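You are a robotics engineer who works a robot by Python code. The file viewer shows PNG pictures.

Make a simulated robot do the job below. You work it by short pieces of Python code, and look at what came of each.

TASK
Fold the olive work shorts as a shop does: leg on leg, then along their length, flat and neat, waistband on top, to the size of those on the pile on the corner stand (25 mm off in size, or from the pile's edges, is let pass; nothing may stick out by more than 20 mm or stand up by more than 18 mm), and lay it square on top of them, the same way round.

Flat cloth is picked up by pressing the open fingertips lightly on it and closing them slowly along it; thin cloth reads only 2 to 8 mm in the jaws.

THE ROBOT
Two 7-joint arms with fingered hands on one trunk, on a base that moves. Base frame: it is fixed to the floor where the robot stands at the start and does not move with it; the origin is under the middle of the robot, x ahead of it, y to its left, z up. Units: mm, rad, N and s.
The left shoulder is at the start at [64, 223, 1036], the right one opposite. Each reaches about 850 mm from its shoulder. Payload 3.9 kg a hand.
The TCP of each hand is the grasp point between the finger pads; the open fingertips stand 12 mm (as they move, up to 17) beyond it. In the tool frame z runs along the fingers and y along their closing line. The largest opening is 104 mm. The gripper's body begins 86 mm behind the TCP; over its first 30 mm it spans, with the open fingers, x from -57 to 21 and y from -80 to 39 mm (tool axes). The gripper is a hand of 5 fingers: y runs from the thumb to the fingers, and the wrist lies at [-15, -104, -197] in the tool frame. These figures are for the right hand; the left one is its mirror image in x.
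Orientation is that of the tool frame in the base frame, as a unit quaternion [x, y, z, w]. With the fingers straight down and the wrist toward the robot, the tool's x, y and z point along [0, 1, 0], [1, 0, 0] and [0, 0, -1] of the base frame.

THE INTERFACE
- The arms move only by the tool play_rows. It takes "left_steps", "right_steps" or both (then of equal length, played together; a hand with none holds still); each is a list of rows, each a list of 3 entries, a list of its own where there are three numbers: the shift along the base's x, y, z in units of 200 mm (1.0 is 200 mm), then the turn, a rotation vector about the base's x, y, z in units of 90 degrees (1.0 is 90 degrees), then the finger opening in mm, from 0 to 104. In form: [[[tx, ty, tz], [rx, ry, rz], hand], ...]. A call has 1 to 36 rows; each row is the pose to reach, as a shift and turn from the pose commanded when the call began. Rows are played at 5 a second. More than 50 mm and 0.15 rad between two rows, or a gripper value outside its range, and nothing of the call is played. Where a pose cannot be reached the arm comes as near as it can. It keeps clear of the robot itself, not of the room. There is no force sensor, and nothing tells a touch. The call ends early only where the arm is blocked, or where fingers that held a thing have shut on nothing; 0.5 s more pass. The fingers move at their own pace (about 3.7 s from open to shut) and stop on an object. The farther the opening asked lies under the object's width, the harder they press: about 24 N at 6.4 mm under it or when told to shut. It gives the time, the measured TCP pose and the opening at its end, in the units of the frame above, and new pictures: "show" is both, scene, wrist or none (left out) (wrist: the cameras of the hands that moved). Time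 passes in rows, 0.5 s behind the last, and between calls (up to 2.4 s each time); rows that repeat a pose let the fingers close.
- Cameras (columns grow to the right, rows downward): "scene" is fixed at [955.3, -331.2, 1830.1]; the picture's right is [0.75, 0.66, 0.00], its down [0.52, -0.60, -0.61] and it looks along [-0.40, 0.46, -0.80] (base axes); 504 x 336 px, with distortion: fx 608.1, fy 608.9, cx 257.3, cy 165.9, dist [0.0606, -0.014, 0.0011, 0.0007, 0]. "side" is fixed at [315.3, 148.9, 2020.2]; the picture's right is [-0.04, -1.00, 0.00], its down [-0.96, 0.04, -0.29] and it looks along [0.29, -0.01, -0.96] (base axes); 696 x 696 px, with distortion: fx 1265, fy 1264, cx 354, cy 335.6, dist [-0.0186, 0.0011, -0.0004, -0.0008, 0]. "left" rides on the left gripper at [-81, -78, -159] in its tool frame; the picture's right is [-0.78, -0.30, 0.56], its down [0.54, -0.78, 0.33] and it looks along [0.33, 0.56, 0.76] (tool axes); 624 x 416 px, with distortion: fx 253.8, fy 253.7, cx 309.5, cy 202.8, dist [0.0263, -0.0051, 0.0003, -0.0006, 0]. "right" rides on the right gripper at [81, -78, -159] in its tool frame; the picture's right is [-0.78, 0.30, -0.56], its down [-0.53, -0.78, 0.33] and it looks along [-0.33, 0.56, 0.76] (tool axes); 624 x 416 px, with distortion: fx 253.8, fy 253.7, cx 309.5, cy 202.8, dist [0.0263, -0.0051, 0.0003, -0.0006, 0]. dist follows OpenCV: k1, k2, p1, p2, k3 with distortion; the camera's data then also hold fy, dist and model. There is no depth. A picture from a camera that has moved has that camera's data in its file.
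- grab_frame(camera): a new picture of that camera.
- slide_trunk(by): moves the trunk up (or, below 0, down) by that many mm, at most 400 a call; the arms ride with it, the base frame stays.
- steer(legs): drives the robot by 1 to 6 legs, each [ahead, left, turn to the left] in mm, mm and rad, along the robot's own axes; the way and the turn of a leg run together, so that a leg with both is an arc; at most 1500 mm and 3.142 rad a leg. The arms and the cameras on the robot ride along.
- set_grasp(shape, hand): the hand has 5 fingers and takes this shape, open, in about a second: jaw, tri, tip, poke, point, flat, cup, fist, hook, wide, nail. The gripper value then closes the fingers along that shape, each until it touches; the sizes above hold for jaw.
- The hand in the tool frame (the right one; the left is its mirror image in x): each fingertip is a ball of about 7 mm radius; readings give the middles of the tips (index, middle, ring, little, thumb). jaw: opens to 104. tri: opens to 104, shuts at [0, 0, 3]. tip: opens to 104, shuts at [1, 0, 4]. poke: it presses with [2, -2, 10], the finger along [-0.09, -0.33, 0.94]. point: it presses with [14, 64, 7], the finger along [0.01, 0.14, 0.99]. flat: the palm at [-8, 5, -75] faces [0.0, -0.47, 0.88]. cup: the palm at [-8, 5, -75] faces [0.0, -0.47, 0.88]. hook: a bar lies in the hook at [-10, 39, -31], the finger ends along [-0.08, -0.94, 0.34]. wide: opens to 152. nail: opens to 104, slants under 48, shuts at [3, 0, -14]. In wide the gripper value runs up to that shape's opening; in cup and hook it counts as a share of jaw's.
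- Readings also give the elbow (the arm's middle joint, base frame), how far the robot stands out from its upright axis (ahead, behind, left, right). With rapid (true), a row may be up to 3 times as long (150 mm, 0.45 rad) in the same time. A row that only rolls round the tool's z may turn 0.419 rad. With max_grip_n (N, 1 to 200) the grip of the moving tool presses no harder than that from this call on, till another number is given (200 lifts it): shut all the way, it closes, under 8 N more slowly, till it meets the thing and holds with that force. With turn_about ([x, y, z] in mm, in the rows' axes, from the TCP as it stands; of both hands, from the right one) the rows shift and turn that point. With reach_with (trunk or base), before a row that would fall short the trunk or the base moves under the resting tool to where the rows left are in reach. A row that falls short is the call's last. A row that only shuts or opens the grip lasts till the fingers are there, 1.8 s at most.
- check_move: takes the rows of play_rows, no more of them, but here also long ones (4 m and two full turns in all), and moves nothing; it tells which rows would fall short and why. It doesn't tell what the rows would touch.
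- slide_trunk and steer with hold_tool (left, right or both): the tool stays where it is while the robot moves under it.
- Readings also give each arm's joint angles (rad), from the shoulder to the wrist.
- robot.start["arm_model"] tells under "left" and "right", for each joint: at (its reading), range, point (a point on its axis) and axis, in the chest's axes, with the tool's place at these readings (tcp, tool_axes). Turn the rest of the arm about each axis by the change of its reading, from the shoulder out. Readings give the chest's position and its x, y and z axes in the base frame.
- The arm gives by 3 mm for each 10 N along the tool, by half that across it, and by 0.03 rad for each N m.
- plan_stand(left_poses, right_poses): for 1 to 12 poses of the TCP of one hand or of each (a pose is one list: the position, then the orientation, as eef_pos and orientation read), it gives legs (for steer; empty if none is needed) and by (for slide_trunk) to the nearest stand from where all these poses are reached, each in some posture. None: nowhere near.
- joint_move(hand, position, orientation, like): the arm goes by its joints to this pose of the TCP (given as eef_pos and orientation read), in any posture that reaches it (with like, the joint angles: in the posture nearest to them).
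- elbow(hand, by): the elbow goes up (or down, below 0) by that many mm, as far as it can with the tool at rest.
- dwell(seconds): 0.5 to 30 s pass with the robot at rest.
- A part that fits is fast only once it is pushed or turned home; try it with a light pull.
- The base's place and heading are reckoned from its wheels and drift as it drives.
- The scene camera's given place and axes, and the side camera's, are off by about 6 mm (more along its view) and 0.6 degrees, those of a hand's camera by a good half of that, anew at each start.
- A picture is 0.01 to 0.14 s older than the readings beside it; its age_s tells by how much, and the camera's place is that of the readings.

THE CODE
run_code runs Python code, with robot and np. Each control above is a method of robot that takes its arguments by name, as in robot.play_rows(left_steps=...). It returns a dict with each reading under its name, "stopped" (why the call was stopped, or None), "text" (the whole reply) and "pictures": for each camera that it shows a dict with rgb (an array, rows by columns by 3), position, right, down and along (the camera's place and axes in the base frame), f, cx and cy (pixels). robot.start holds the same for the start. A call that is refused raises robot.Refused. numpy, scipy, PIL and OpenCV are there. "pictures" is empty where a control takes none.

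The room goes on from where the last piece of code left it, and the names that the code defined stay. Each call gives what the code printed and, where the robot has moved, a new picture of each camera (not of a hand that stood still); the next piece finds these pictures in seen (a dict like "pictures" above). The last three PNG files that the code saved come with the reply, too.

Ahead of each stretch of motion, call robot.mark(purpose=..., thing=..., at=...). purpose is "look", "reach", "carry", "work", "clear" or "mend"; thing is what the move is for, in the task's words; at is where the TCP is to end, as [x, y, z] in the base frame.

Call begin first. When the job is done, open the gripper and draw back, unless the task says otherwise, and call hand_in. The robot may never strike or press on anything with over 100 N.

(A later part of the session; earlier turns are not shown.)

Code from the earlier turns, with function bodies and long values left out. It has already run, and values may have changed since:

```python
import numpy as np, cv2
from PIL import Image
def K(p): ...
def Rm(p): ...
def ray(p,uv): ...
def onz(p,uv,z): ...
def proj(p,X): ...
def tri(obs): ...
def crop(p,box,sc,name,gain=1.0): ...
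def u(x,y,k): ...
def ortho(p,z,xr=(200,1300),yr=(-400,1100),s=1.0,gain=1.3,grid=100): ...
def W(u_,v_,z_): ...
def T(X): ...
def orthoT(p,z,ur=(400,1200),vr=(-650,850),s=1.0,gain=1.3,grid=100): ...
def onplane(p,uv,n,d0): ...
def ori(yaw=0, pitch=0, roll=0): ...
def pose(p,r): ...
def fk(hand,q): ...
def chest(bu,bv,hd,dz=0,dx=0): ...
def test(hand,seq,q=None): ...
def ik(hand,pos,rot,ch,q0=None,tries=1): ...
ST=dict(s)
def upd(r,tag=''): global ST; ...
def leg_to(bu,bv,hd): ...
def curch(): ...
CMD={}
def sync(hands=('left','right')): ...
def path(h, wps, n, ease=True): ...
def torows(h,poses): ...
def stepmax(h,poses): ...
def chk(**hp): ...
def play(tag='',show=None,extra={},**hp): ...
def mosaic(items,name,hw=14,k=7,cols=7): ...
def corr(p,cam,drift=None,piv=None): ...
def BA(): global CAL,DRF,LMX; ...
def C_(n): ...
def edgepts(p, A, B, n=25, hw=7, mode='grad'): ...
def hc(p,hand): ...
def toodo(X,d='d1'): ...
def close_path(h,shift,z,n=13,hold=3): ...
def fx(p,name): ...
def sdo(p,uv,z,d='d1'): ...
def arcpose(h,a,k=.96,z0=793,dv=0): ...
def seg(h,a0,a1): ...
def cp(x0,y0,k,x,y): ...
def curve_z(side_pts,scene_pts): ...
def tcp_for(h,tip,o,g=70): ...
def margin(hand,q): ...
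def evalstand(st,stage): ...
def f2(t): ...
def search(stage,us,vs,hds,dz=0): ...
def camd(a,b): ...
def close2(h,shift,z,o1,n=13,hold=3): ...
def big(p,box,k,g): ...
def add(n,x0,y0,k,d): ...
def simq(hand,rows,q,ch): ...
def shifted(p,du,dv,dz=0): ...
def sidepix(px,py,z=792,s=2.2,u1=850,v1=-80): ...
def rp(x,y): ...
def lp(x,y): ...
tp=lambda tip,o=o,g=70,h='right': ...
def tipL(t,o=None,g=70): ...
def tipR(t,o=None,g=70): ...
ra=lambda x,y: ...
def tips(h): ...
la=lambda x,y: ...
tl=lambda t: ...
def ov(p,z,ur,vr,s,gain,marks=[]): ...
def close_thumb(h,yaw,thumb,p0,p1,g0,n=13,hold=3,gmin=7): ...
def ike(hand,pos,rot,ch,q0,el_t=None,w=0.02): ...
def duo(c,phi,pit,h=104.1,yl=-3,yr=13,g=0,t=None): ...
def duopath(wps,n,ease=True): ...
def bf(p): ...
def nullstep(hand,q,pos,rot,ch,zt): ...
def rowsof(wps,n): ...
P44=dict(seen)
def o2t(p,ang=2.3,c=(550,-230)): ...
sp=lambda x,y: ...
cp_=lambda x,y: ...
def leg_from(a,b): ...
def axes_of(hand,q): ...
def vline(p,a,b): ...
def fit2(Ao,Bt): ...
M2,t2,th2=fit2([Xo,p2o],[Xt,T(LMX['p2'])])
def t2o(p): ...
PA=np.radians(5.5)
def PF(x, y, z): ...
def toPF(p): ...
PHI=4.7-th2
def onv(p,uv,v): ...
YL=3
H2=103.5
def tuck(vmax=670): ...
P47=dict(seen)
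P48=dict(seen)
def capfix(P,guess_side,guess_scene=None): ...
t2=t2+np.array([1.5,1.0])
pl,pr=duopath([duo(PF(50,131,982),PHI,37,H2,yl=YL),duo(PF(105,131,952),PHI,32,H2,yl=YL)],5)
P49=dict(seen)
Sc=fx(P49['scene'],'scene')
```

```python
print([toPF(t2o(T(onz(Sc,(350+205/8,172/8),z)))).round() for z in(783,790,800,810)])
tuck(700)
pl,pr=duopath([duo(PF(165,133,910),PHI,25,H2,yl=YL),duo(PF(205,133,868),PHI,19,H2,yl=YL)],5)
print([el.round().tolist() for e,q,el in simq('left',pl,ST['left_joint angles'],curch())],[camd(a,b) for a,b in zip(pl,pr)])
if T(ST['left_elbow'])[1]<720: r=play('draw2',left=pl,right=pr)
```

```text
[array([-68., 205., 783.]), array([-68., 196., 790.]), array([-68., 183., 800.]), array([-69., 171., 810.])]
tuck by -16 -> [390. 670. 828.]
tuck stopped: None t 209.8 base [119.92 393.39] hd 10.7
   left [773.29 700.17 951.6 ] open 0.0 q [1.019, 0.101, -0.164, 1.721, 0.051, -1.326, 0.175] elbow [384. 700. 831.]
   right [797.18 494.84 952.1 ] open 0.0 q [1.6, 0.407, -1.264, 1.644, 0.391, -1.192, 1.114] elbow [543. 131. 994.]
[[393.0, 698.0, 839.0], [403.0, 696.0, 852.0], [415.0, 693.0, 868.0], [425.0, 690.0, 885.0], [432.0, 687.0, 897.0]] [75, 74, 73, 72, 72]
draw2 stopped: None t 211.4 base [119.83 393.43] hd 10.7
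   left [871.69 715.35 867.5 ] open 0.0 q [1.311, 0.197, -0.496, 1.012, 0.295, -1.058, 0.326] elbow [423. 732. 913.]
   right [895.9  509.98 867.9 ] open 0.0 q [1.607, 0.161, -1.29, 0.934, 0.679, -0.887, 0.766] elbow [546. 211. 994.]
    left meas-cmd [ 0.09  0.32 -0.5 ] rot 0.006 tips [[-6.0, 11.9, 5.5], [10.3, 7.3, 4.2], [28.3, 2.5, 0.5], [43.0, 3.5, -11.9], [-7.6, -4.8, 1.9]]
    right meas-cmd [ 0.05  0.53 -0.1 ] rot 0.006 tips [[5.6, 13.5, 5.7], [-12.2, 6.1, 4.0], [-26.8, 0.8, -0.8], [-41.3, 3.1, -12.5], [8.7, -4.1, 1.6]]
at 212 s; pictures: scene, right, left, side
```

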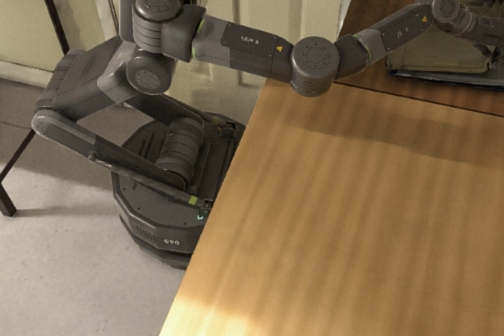

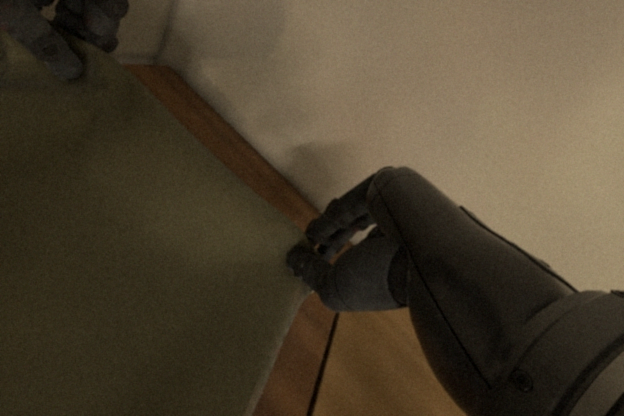

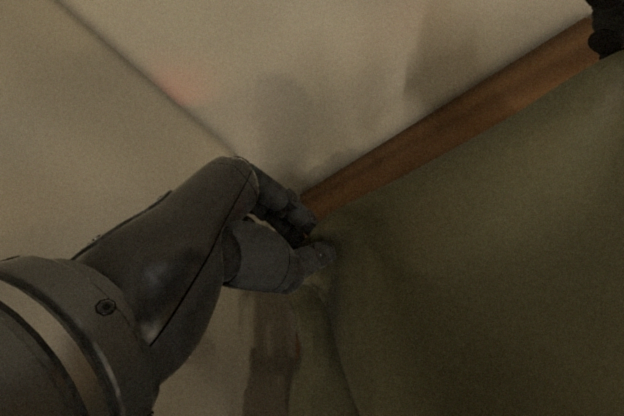

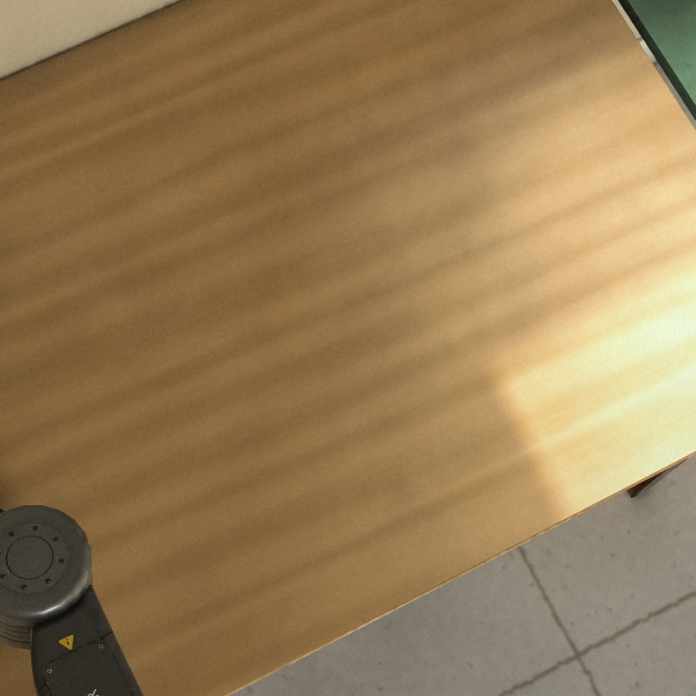

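```python
P50=dict(seen); Sc=fx(P50['scene'],'scene')
Image.fromarray(np.vstack([big(P44['scene'],(370,0,504,100),8,1.6),big(P50['scene'],(370,0,504,100),8,2.6)])).save('c.png')
crop(P50['left'],(230,190,430,416),4,'b.png',3.5)
crop(P50['right'],(200,190,400,416),4,'a.png',3.5)
```

```text
at 212 s; pictures: c.png, b.png, a.png
```

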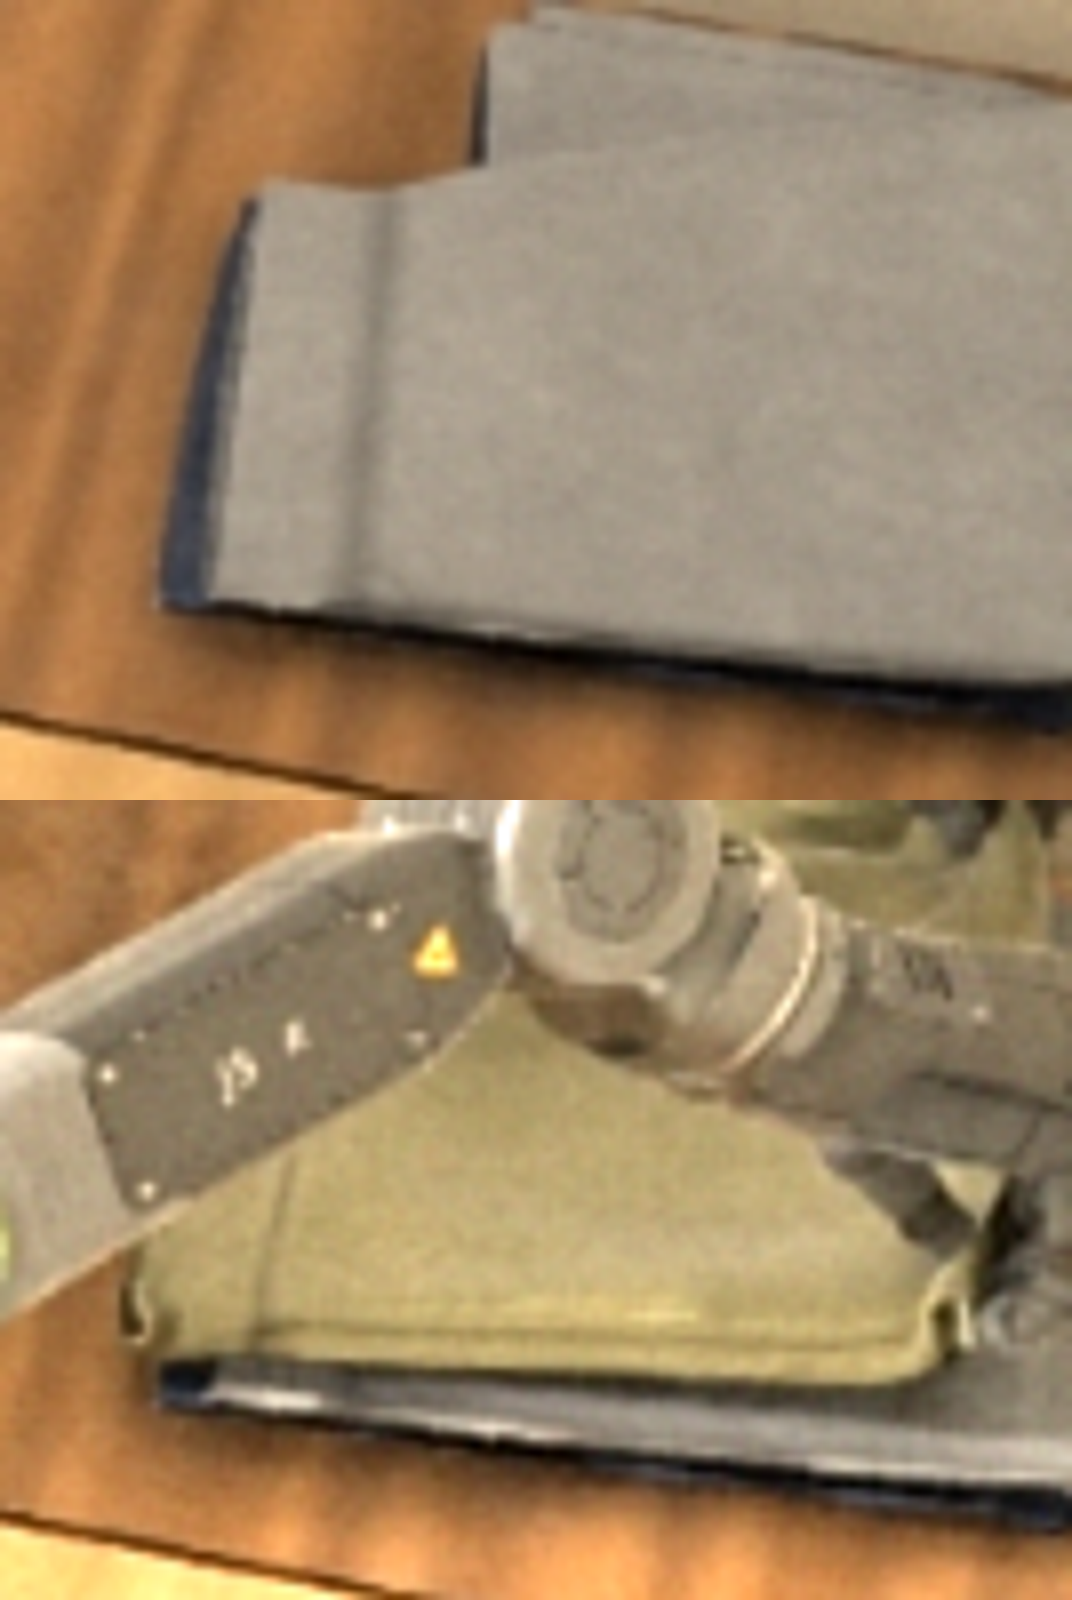

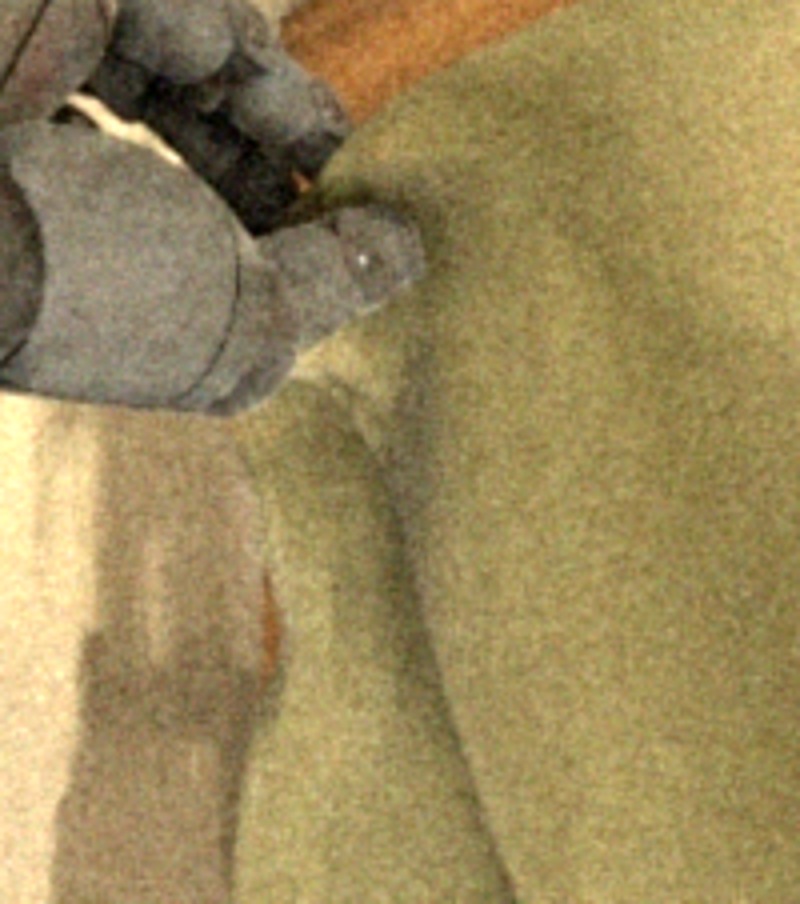

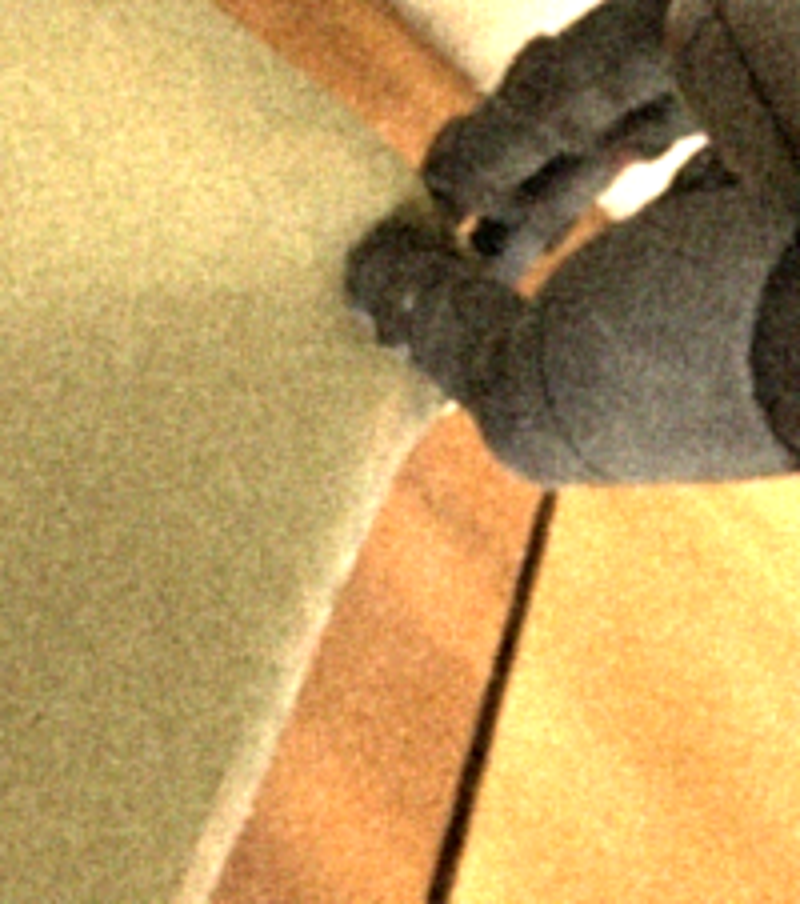

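```python
c8=lambda x,y:(370+(x+.5)/8-.5,(y+.5)/8-.5)
print('pile edge',[toPF(t2o(T(onz(Sc,c8(*p),z)))).round() for p,z in[((210,600),799),((345,598),800),((600,640),804),((1050,680),811)]])
print('mine',[toPF(t2o(T(onz(Sc,c8(*p),z)))).round() for p,z in[((125,530),812),((250,552),806),((500,562),815),((850,585),835)]])
LEV=np.array([t2o(p) for p in[(315,738,1014),(350,738,1014),(385,738,1018),(420,740,1016),(445,745,1016),(440,770,1016)]])
def clear_left(q,ch=None):
    c,A=curch() if ch is None else ch; _,_,pts=fk('left',q); P=[T(c+A@pts[i]) for i in(1,3,5)]
    S_=np.array([a+(b-a)*t for a,b in zip(P[:-1],P[1:]) for t in np.linspace(0,1,15)])
    lev=np.min(np.linalg.norm(S_[:,None]-LEV[None],axis=2))-48-9
    vt=np.array([(M2@s[:2]+t2) for s in S_]); wall=np.min(np.where(vt[:,0]>480,775,790)-vt[:,1])-48
    return round(lev),round(wall)
print('now',clear_left(ST['left_joint angles']))
def thumb_of(h):
    return tips(h)[4]
wE=[duo(PF(228,128,846),PHI,17,H2,yl=YL),duo(PF(237,127,831),PHI,17,H2,yl=YL)]
pl,pr=duopath(wE,4)
for h,p in(('left',pl),('right',pr)): print(h,[(round(e),el.round().tolist(),round(q[3],2)) for e,q,el in simq(h,p,ST[h+'_joint angles'],curch())])
c=chk(left=pl,right=pr)
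```

```text
pile edge [array([ -1.,  -2., 799.]), array([ 39.,   6., 800.]), array([113.,  -1., 804.]), array([238.,   1., 811.])]
mine [array([-29.,   9., 812.]), array([  9.,  14., 806.]), array([ 80.,  14., 815.]), array([176.,   3., 835.])]
now (22, 11)
left [(0, [431.0, 725.0, 920.0], np.float64(0.94)), (0, [438.0, 717.0, 929.0], np.float64(0.83)), (0, [444.0, 707.0, 938.0], np.float64(0.71)), (0, [447.0, 701.0, 943.0], np.float64(0.63))]
right [(0, [547.0, 222.0, 993.0], np.float64(0.85)), (0, [545.0, 235.0, 993.0], np.float64(0.74)), (0, [542.0, 252.0, 993.0], np.float64(0.62)), (0, [539.0, 263.0, 991.0], np.float64(0.53))]
{'left': (np.float64(15.5), 0.015), 'right': (np.float64(15.5), 0.015)}
every row is in reach
left fingertips at the last pose, as now bent (base frame): [[557.0, 1018.0, 829.0], [544.0, 1029.0, 829.0], [529.0, 1040.0, 831.0], [520.0, 1052.0, 843.0], [544.0, 1007.0, 827.0]]
right fingertips at the last pose, as now bent (base frame): [[654.0, 851.0, 829.0], [660.0, 834.0, 829.0], [667.0, 818.0, 831.0], [676.0, 807.0, 843.0], [640.0, 841.0, 828.0]]
at 215 s; pictures: scene, side
```

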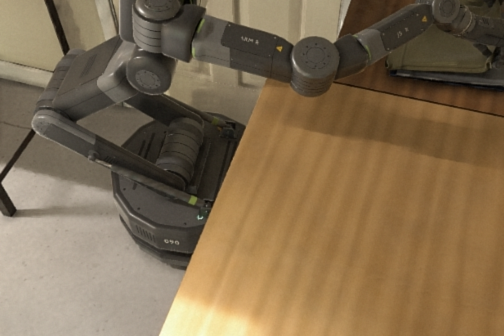

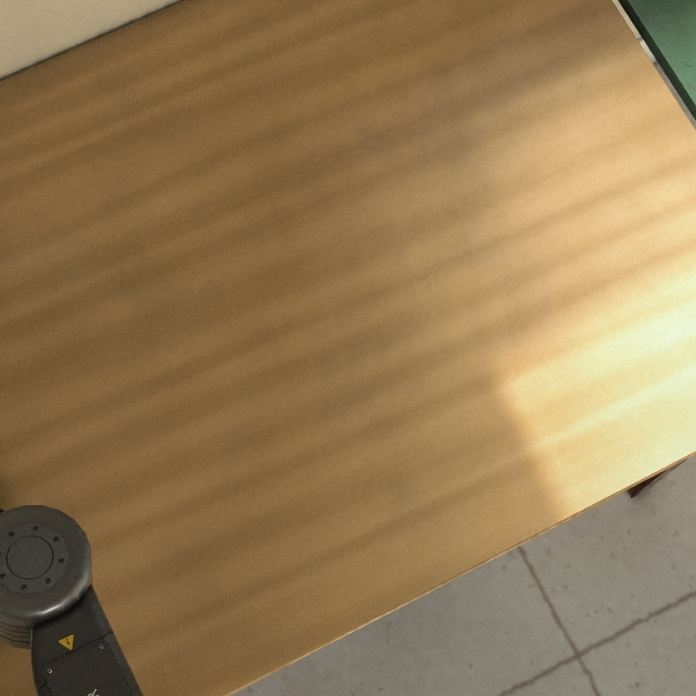

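```python
tuck(690); print(clear_left(ST['left_joint angles']))
wE=[duo(PF(228,126,846),PHI,17,H2,yl=YL),duo(PF(237,125,832),PHI,17,H2,yl=YL)]
pl,pr=duopath(wE,4)
if T(ST['left_elbow'])[1]<712: r=play('set',left=pl,right=pr)
print(clear_left(ST['left_joint angles']))
P51={c:robot.grab_frame(camera=c)['pictures'][c] for c in ['scene','left','right']}
Image.fromarray(np.vstack([big(P44['scene'],(370,0,504,100),8,1.6),big(P51['scene'],(370,0,504,100),8,2.6)])).save('c.png')
```

```text
tuck by -18 -> [435. 665. 895.]
tuck stopped: None t 215.9 base [119.83 393.43] hd 10.7
   left [872.23 715.33 867.5 ] open 0.0 q [1.267, 0.08, -0.26, 1.005, 0.126, -1.084, 0.185] elbow [428. 698. 901.]
   right [896.   509.72 867.6 ] open 0.0 q [1.606, 0.161, -1.292, 0.93, 0.675, -0.883, 0.768] elbow [545. 211. 994.]
(40, 43)
set stopped: None t 217.4 base [119.83 393.43] hd 10.7
   left [904.36 711.44 835.6 ] open 0.0 q [1.393, 0.021, -0.267, 0.634, 0.127, -0.88, 0.166] elbow [447. 682. 939.]
   right [928.1 506.5 834. ] open 0.0 q [1.6, 0.007, -1.257, 0.538, 0.799, -0.723, 0.534] elbow [537. 261. 993.]
    left meas-cmd [-0.01  0.16  3.6 ] rot 0.004 tips [[-6.0, 11.9, 5.5], [10.3, 7.3, 4.2], [28.3, 2.5, 0.5], [43.0, 3.5, -11.9], [-7.3, -5.5, 1.8]]
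    right meas-cmd [-0.52  0.79  2.  ] rot 0.004 tips [[5.6, 13.5, 5.7], [-12.2, 6.1, 4.0], [-26.8, 0.8, -0.8], [-41.3, 3.1, -12.5], [8.2, -4.1, 0.5]]
(39, 53)
at 218 s; pictures: scene, right, left, side, c.png
```

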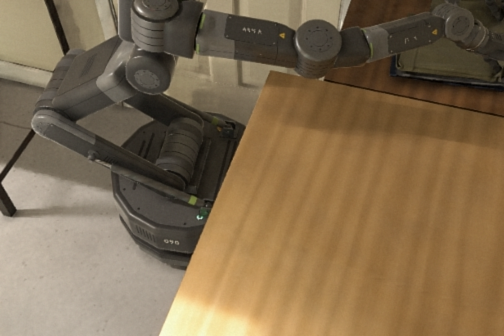

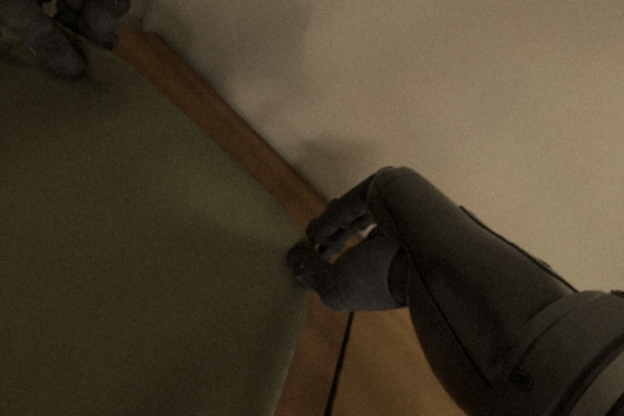

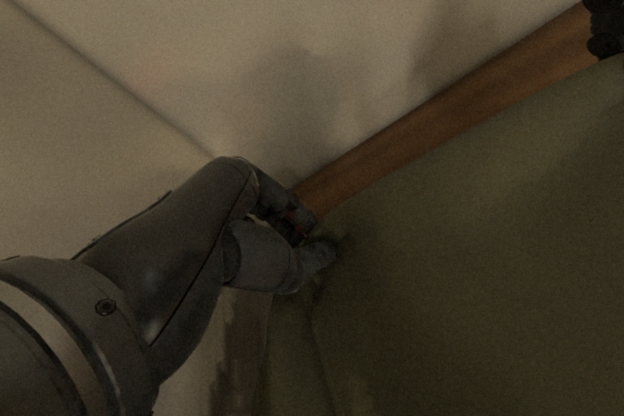

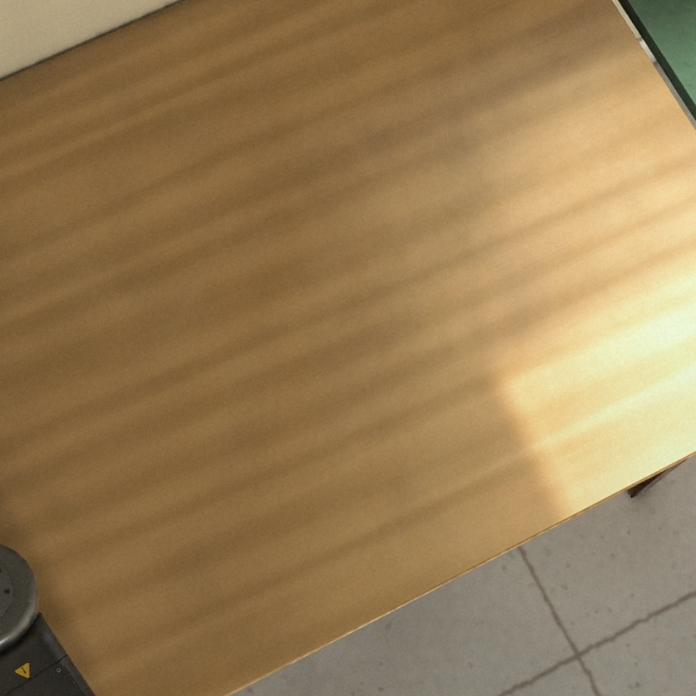

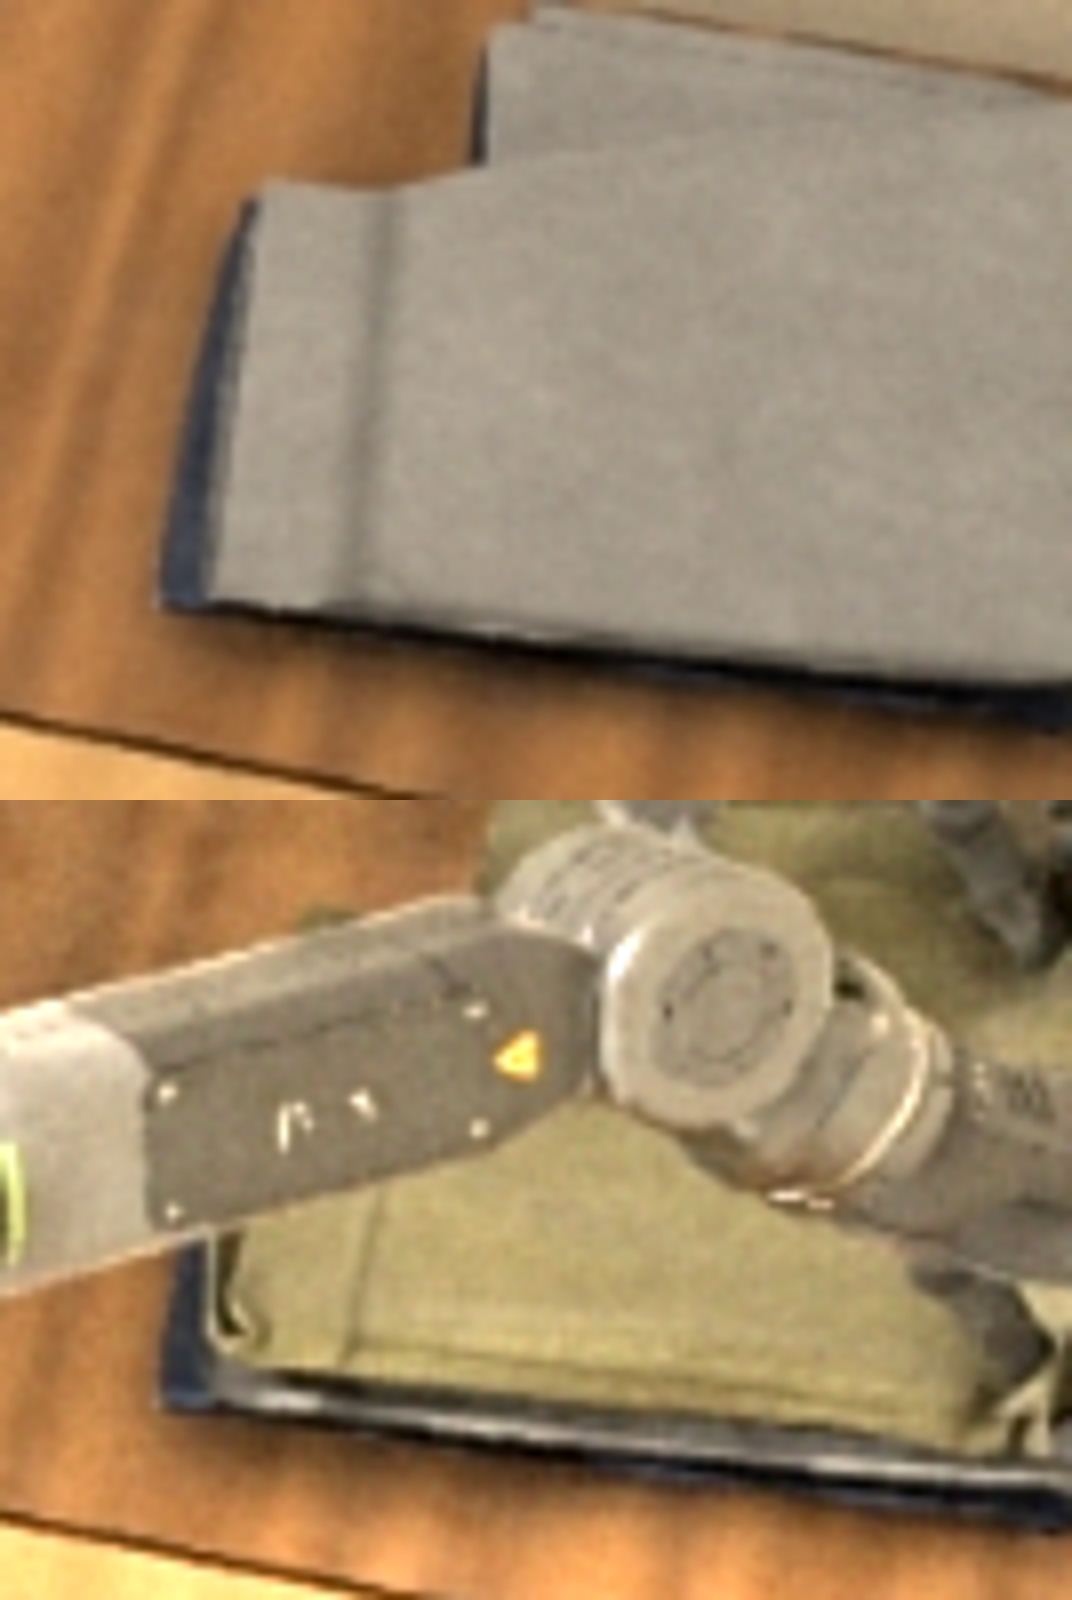

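```python
def orthoP(p,z,xr=(-60,320),yr=(-50,370),s=2.0,gain=2.5,true=False,outline=True):
    # map in the pile frame; p in odo unless true
    q=dict(p)
    def tp_(X,vec=False):
        X=T(X)
        if not true: X=np.r_[M2@X[:2]+(0 if vec else t2),X[2]]
        d=X[:2]-(0 if vec else np.array([724,431])); return np.array([d[0]*np.cos(PA)+d[1]*np.sin(PA),-d[0]*np.sin(PA)+d[1]*np.cos(PA),X[2]])
    q['position']=tp_(p['position'])
    for k in('right','down','along'): q[k]=tp_(p[k],True)
    im=ortho(q,z,xr,yr,s,gain,50).copy()
    if outline:
        pts=np.array([(0,0),(0,190),(38,192),(67,212),(67,287),(80,312),(263.6,285),(259.4,2)])
        cv2.polylines(im,[np.int32(np.c_[(yr[1]-pts[:,1])*s,(xr[1]-pts[:,0])*s])],True,(255,0,0),1)
    return im
a=orthoP(hc(P51['left'],'left'),822,s=1.6,gain=3.2); b=orthoP(hc(P51['right'],'right'),822,s=1.6,gain=3.2)
c_=orthoP(fx(P51['scene'],'scene'),820,s=1.6,gain=2.6,true=True); d=orthoP(fx(P44['scene'],'scene'),805,s=1.6,gain=1.5,true=True)
Image.fromarray(np.vstack([np.hstack([a,b]),np.hstack([c_,d])])).save('a.png')
print([toPF(t).round(1) for h in('left','right') for t in tips(h)[[0,1,4]]])
```

```text
[array([251.7, 223.2, 833.9]), array([246.3, 239.3, 833.7]), array([234. , 221.2, 832.3]), array([248.2,  30.9, 832.5]), array([244.5,  11.9, 831.9]), array([229.7,  29.6, 832.3])]
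at 218 s; pictures: a.png
```

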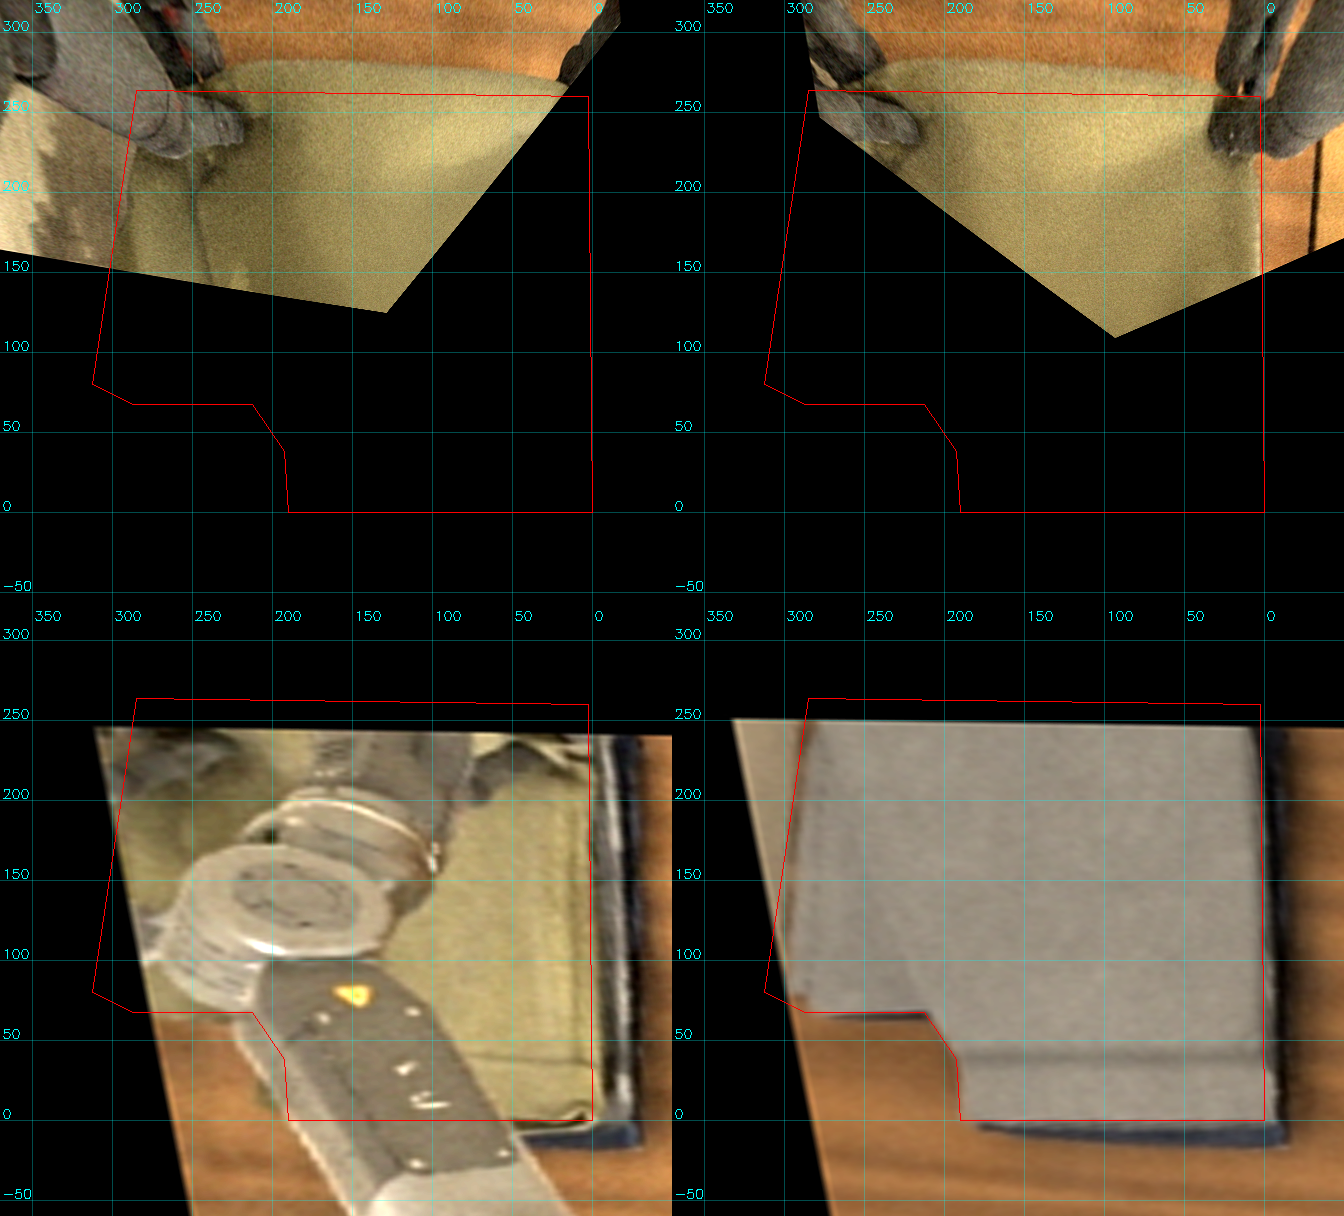

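```python
def open_thumb(h,yaw,p0,p1,g1,n,zup=2.0):
    th0=np.array(ST[h+'_fingertips'][4]); o0=CMD[h]['r']; tw=CMD[h]['p']+o0.apply([0,th0[1],th0[2]])+np.array([0,0,zup]); out=[]
    for i in range(1,n+1):
        t=i/n; g=g1*t; o=ori(yaw,p0+(p1-p0)*t); ty=-(g/2+8) if i>1 else (th0[1]-(g/2+8))/2
        out.append((tw-o.apply([0,ty,th0[2]+(3-th0[2])*t]),o,g))
    return out
pl=open_thumb('left',PHI+YL,17,25,34,6); pr=open_thumb('right',PHI+13,17,26,34,6)
for p in(pl,pr):
    p.append(p[-1]); e=p[-1]
    for dz,dx in[(12,0),(28,-3),(40,-8)]: p.append((e[0]+np.array([0,0,dz])+W(dx,0,0),e[1],34))
for h,p in(('left',pl),('right',pr)): print(h,[(round(e),el.round().tolist(),round(q[3],2)) for e,q,el in simq(h,p,ST[h+'_joint angles'],curch())][1::2])
print([camd(a,b) for a,b in zip(pl,pr)])
c=chk(left=pl,right=pr)
```

```text
left [(0, [448.0, 680.0, 942.0], np.float64(0.59)), (0, [446.0, 681.0, 936.0], np.float64(0.62)), (0, [444.0, 682.0, 931.0], np.float64(0.64)), (0, [445.0, 682.0, 935.0], np.float64(0.65)), (0, [444.0, 687.0, 934.0], np.float64(0.75))]
right [(0, [535.0, 268.0, 993.0], np.float64(0.48)), (0, [536.0, 262.0, 989.0], np.float64(0.52)), (0, [537.0, 256.0, 985.0], np.float64(0.56)), (0, [538.0, 254.0, 991.0], np.float64(0.58)), (0, [542.0, 240.0, 1000.0], np.float64(0.69))]
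[71, 70, 71, 71, 71, 71, 71, 71, 71, 71]
{'left': (np.float64(16.3), 0.023), 'right': (np.float64(16.3), 0.026)}
every row is in reach
left fingertips at the last pose, as now bent (base frame): [[565.0, 1022.0, 883.0], [552.0, 1033.0, 883.0], [537.0, 1045.0, 885.0], [526.0, 1055.0, 896.0], [552.0, 1011.0, 880.0]]
right fingertips at the last pose, as now bent (base frame): [[661.0, 858.0, 886.0], [667.0, 841.0, 885.0], [674.0, 825.0, 886.0], [681.0, 812.0, 898.0], [646.0, 848.0, 883.0]]
at 218 s; pictures: scene, side
```

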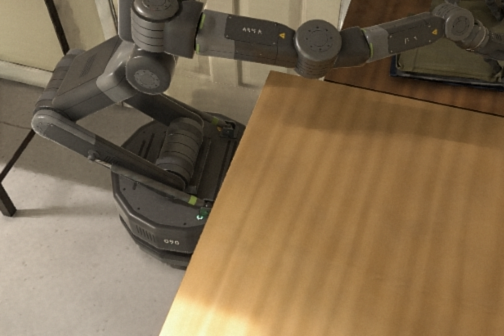

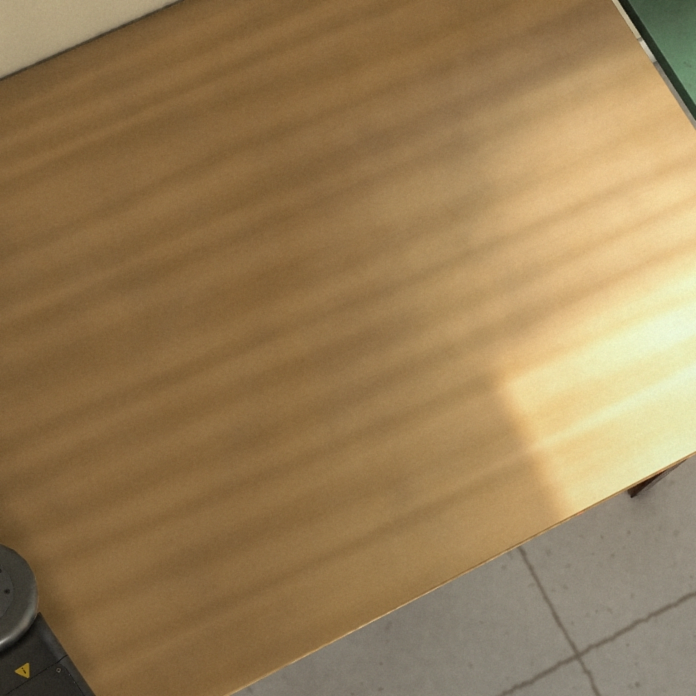

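```python
robot.mark(purpose='clear',thing='folded olive work shorts',at=(pr[-1][0]).tolist())
r=play('open',left=pl[:7],right=pr[:7],show='both'); P52=dict(r['pictures']); print(clear_left(ST['left_joint angles']))
Image.fromarray(np.hstack([big(P52['left'],(220,130,450,380),3,3.4),big(P52['right'],(170,130,400,380),3,3.4)])).save('a.png')
Image.fromarray(np.hstack([big(P52['right'],(0,0,200,140),3,3.4),big(P52['left'],(424,0,624,140),3,3.4)])).save('b.png')
```

```text
open stopped: None t 219.4 base [119.96 393.48] hd 10.7
   left [921.59 715.16 843.6 ] open 37.8 q [1.356, 0.028, -0.269, 0.667, 0.099, -0.744, 0.187] elbow [443. 684. 928.]
   right [946.14 511.82 845.8 ] open 38.1 q [1.578, 0.037, -1.283, 0.6, 0.62, -0.6, 0.709] elbow [538. 250. 985.]
    left meas-cmd [ 0.8   1.06 -0.35] rot 0.008 tips [[-5.4, 23.6, 4.3], [11.1, 24.4, 3.9], [28.3, 25.3, 0.2], [43.1, 27.4, -11.3], [1.6, -27.8, 1.9]]
    right meas-cmd [ 1.15  0.24 -0.18] rot 0.003 tips [[5.6, 23.6, 4.4], [-10.4, 24.0, 3.7], [-26.4, 24.9, -0.7], [-42.6, 25.9, -12.3], [-1.3, -29.5, 3.1]]
(41, 52)
at 220 s; pictures: scene, right, left, side, a.png, b.png
```

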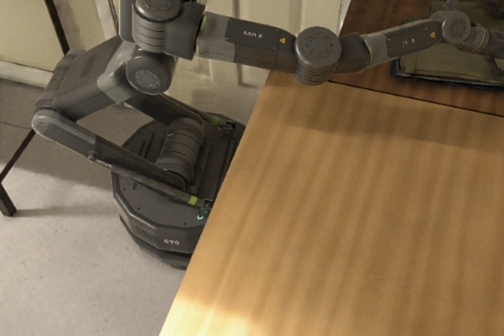

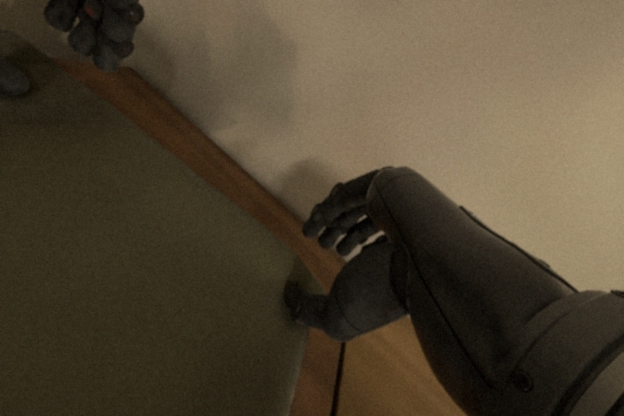

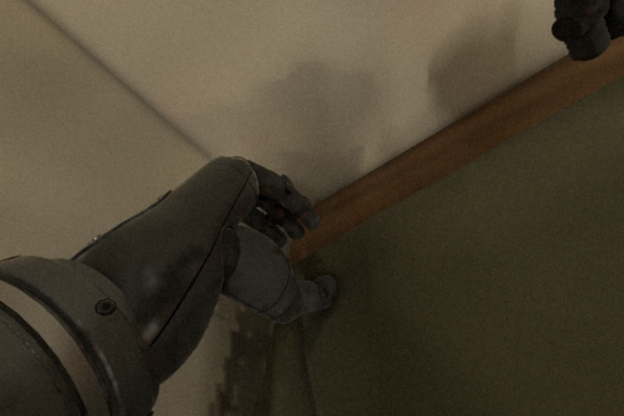

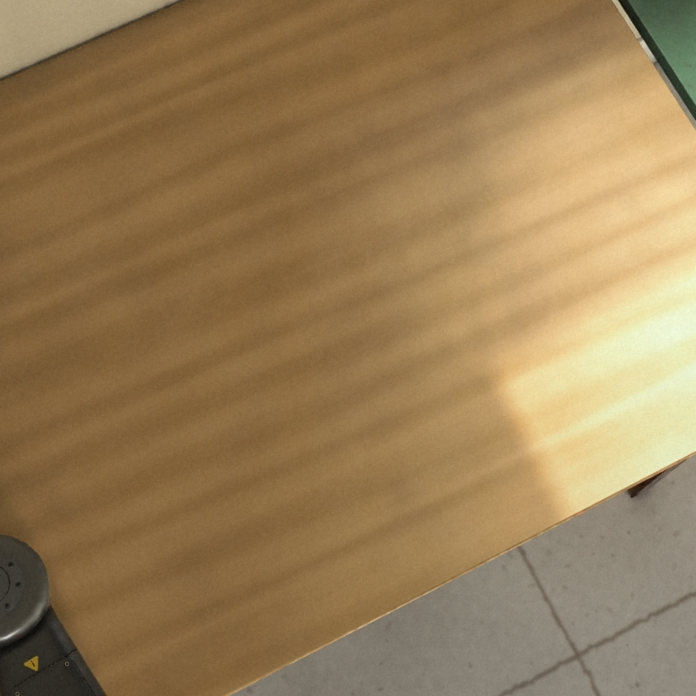

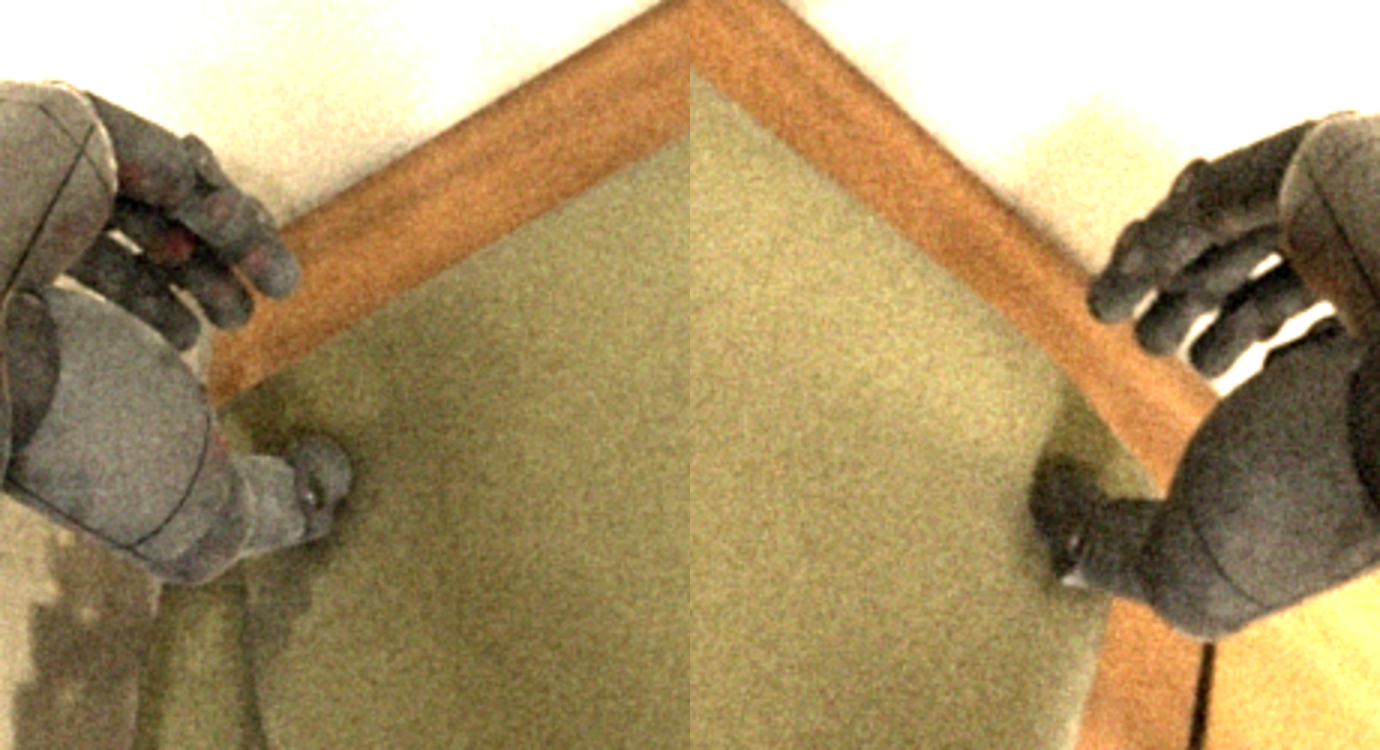

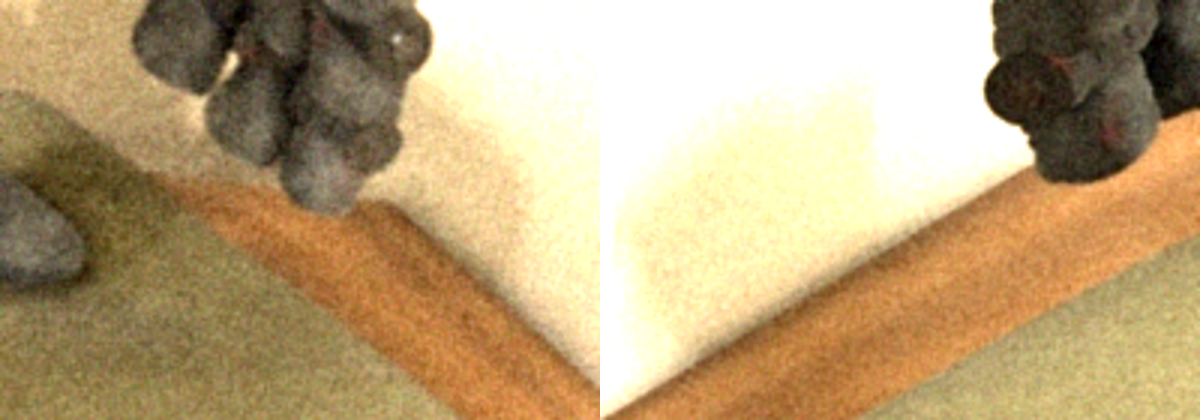

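```python
L0=toPF(T(CMD['left']['p'])); print(L0, toPF(T(CMD['right']['p'])))
pl=path('left',[(tuple(PF(L0[0]-2,L0[1],L0[2]+22)),None,34,3),(tuple(PF(L0[0]-14,L0[1]-4,L0[2]+45)),ori(PHI+YL+3,22),34,6),(tuple(PF(L0[0]-14,L0[1]-4,L0[2]+45)),None,34,13)],13,ease=False)
pr=path('right',[(tuple(PF(256,22,868)),None,34,3),(tuple(PF(205,0,910)),ori(PHI+16,14),40,7),(tuple(PF(110,-15,950)),ori(PHI+18,-5),50,13)],13,ease=False)
print([camd(a,b) for a,b in zip(pl,pr)])
for h,p in(('left',pl),('right',pr)): print(h,[(round(e),el.round().tolist(),round(q[3],2)) for e,q,el in simq(h,p,ST[h+'_joint angles'],curch())][::3])
robot.mark(purpose='clear',thing='folded olive work shorts',at=pr[-1][0].tolist())
r=play('lift off',left=pl,right=pr); print(clear_left(ST['left_joint angles']))
```

```text
[255.09 229.13 843.95] [252.54  25.18 845.98]
[72, 73, 73, 74, 78, 88, 102, 113, 125, 136, 147, 158, 168]
left [(0, [445.0, 683.0, 929.0], np.float64(0.67)), (0, [447.0, 683.0, 935.0], np.float64(0.73)), (0, [449.0, 681.0, 939.0], np.float64(0.77)), (0, [449.0, 681.0, 939.0], np.float64(0.77)), (0, [449.0, 681.0, 939.0], np.float64(0.77))]
right [(0, [540.0, 254.0, 988.0], np.float64(0.57)), (0, [543.0, 251.0, 1004.0], np.float64(0.58)), (0, [550.0, 207.0, 1021.0], np.float64(0.84)), (0, [551.0, 193.0, 1040.0], np.float64(0.93)), (0, [551.0, 185.0, 1055.0], np.float64(1.02))]
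lift off stopped: None t 223.2 base [119.83 393.43] hd 10.7
   left [908.06 708.41 889.  ] open 35.3 q [1.391, 0.019, -0.271, 0.789, 0.04, -0.955, 0.262] elbow [447. 682. 937.]
   right [809.47 453.02 950.  ] open 49.5 q [1.796, 0.244, -1.183, 1.03, 1.122, -1.431, 0.483] elbow [ 549.  183. 1056.]
    left meas-cmd [0.62 0.11 0.05] rot 0.004 tips [[-5.4, 23.6, 4.3], [11.1, 24.4, 3.9], [28.3, 25.3, 0.2], [43.1, 27.4, -11.3], [0.0, -26.4, 2.3]]
    right meas-cmd [ 0.53 -0.05  0.  ] rot 0.002 tips [[6.0, 31.9, 3.4], [-10.9, 31.4, 4.2], [-27.8, 33.2, 0.7], [-42.9, 35.2, -12.4], [-0.7, -33.1, 3.0]]
(41, 60)
at 223 s; pictures: scene, right, left, side
```

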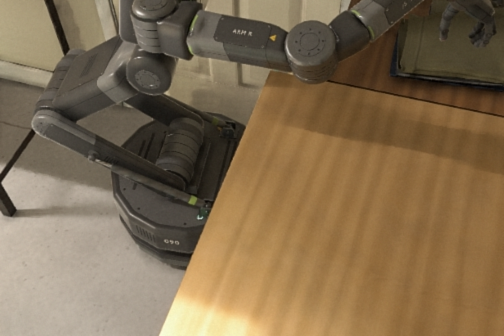

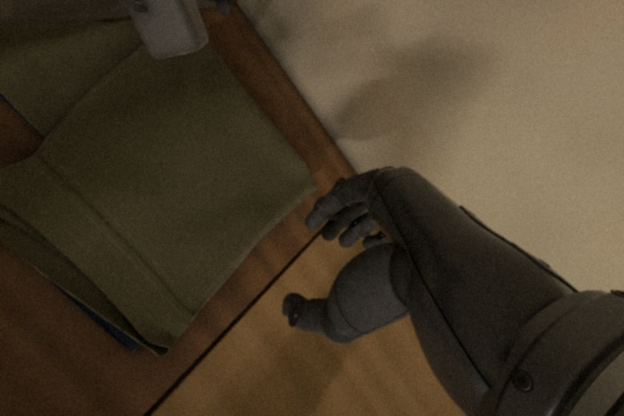

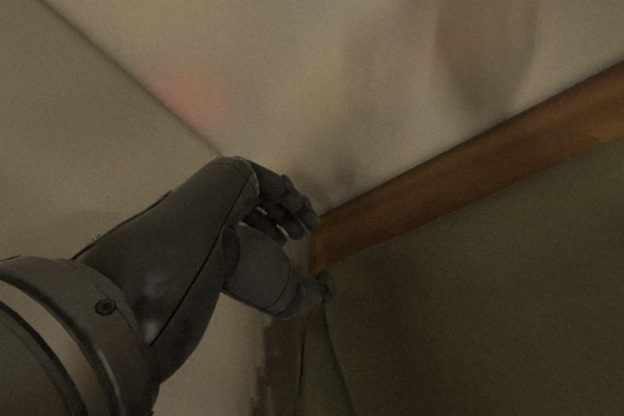

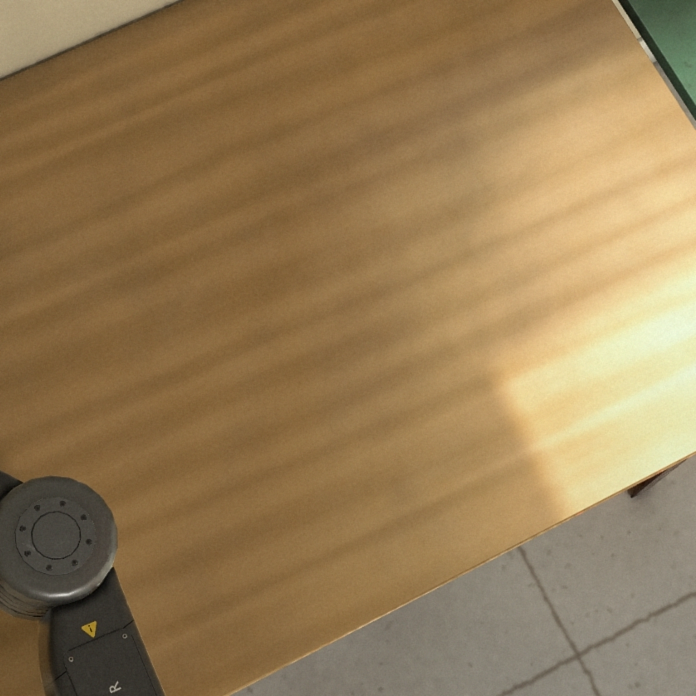

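```python
def avg(cam,n=6):
    ps=[robot.grab_frame(camera=cam)['pictures'][cam] for _ in range(n)]
    p=dict(ps[-1]); st=np.array([x['rgb'] for x in ps],float); p['rgb']=st.mean(0).astype(np.float32); print(cam,'frame noise',st.std(0).mean().round(2)); return p
P53={c:avg(c) for c in('right','left','scene')}
crop(P53['right'],(0,0,340,380),3,'a.png',3.2)
a=orthoP(hc(P53['left'],'left'),826,s=1.6,gain=3.2); b=orthoP(hc(P53['right'],'right'),826,s=1.6,gain=3.2)
Image.fromarray(np.hstack([a,b])).save('b.png')
Image.fromarray(big(P53['scene'],(370,0,504,100),8,2.8)).save('c.png')
```

```text
right frame noise 4.4
left frame noise 4.37
scene frame noise 1.12
at 223 s; pictures: a.png, b.png, c.png
```

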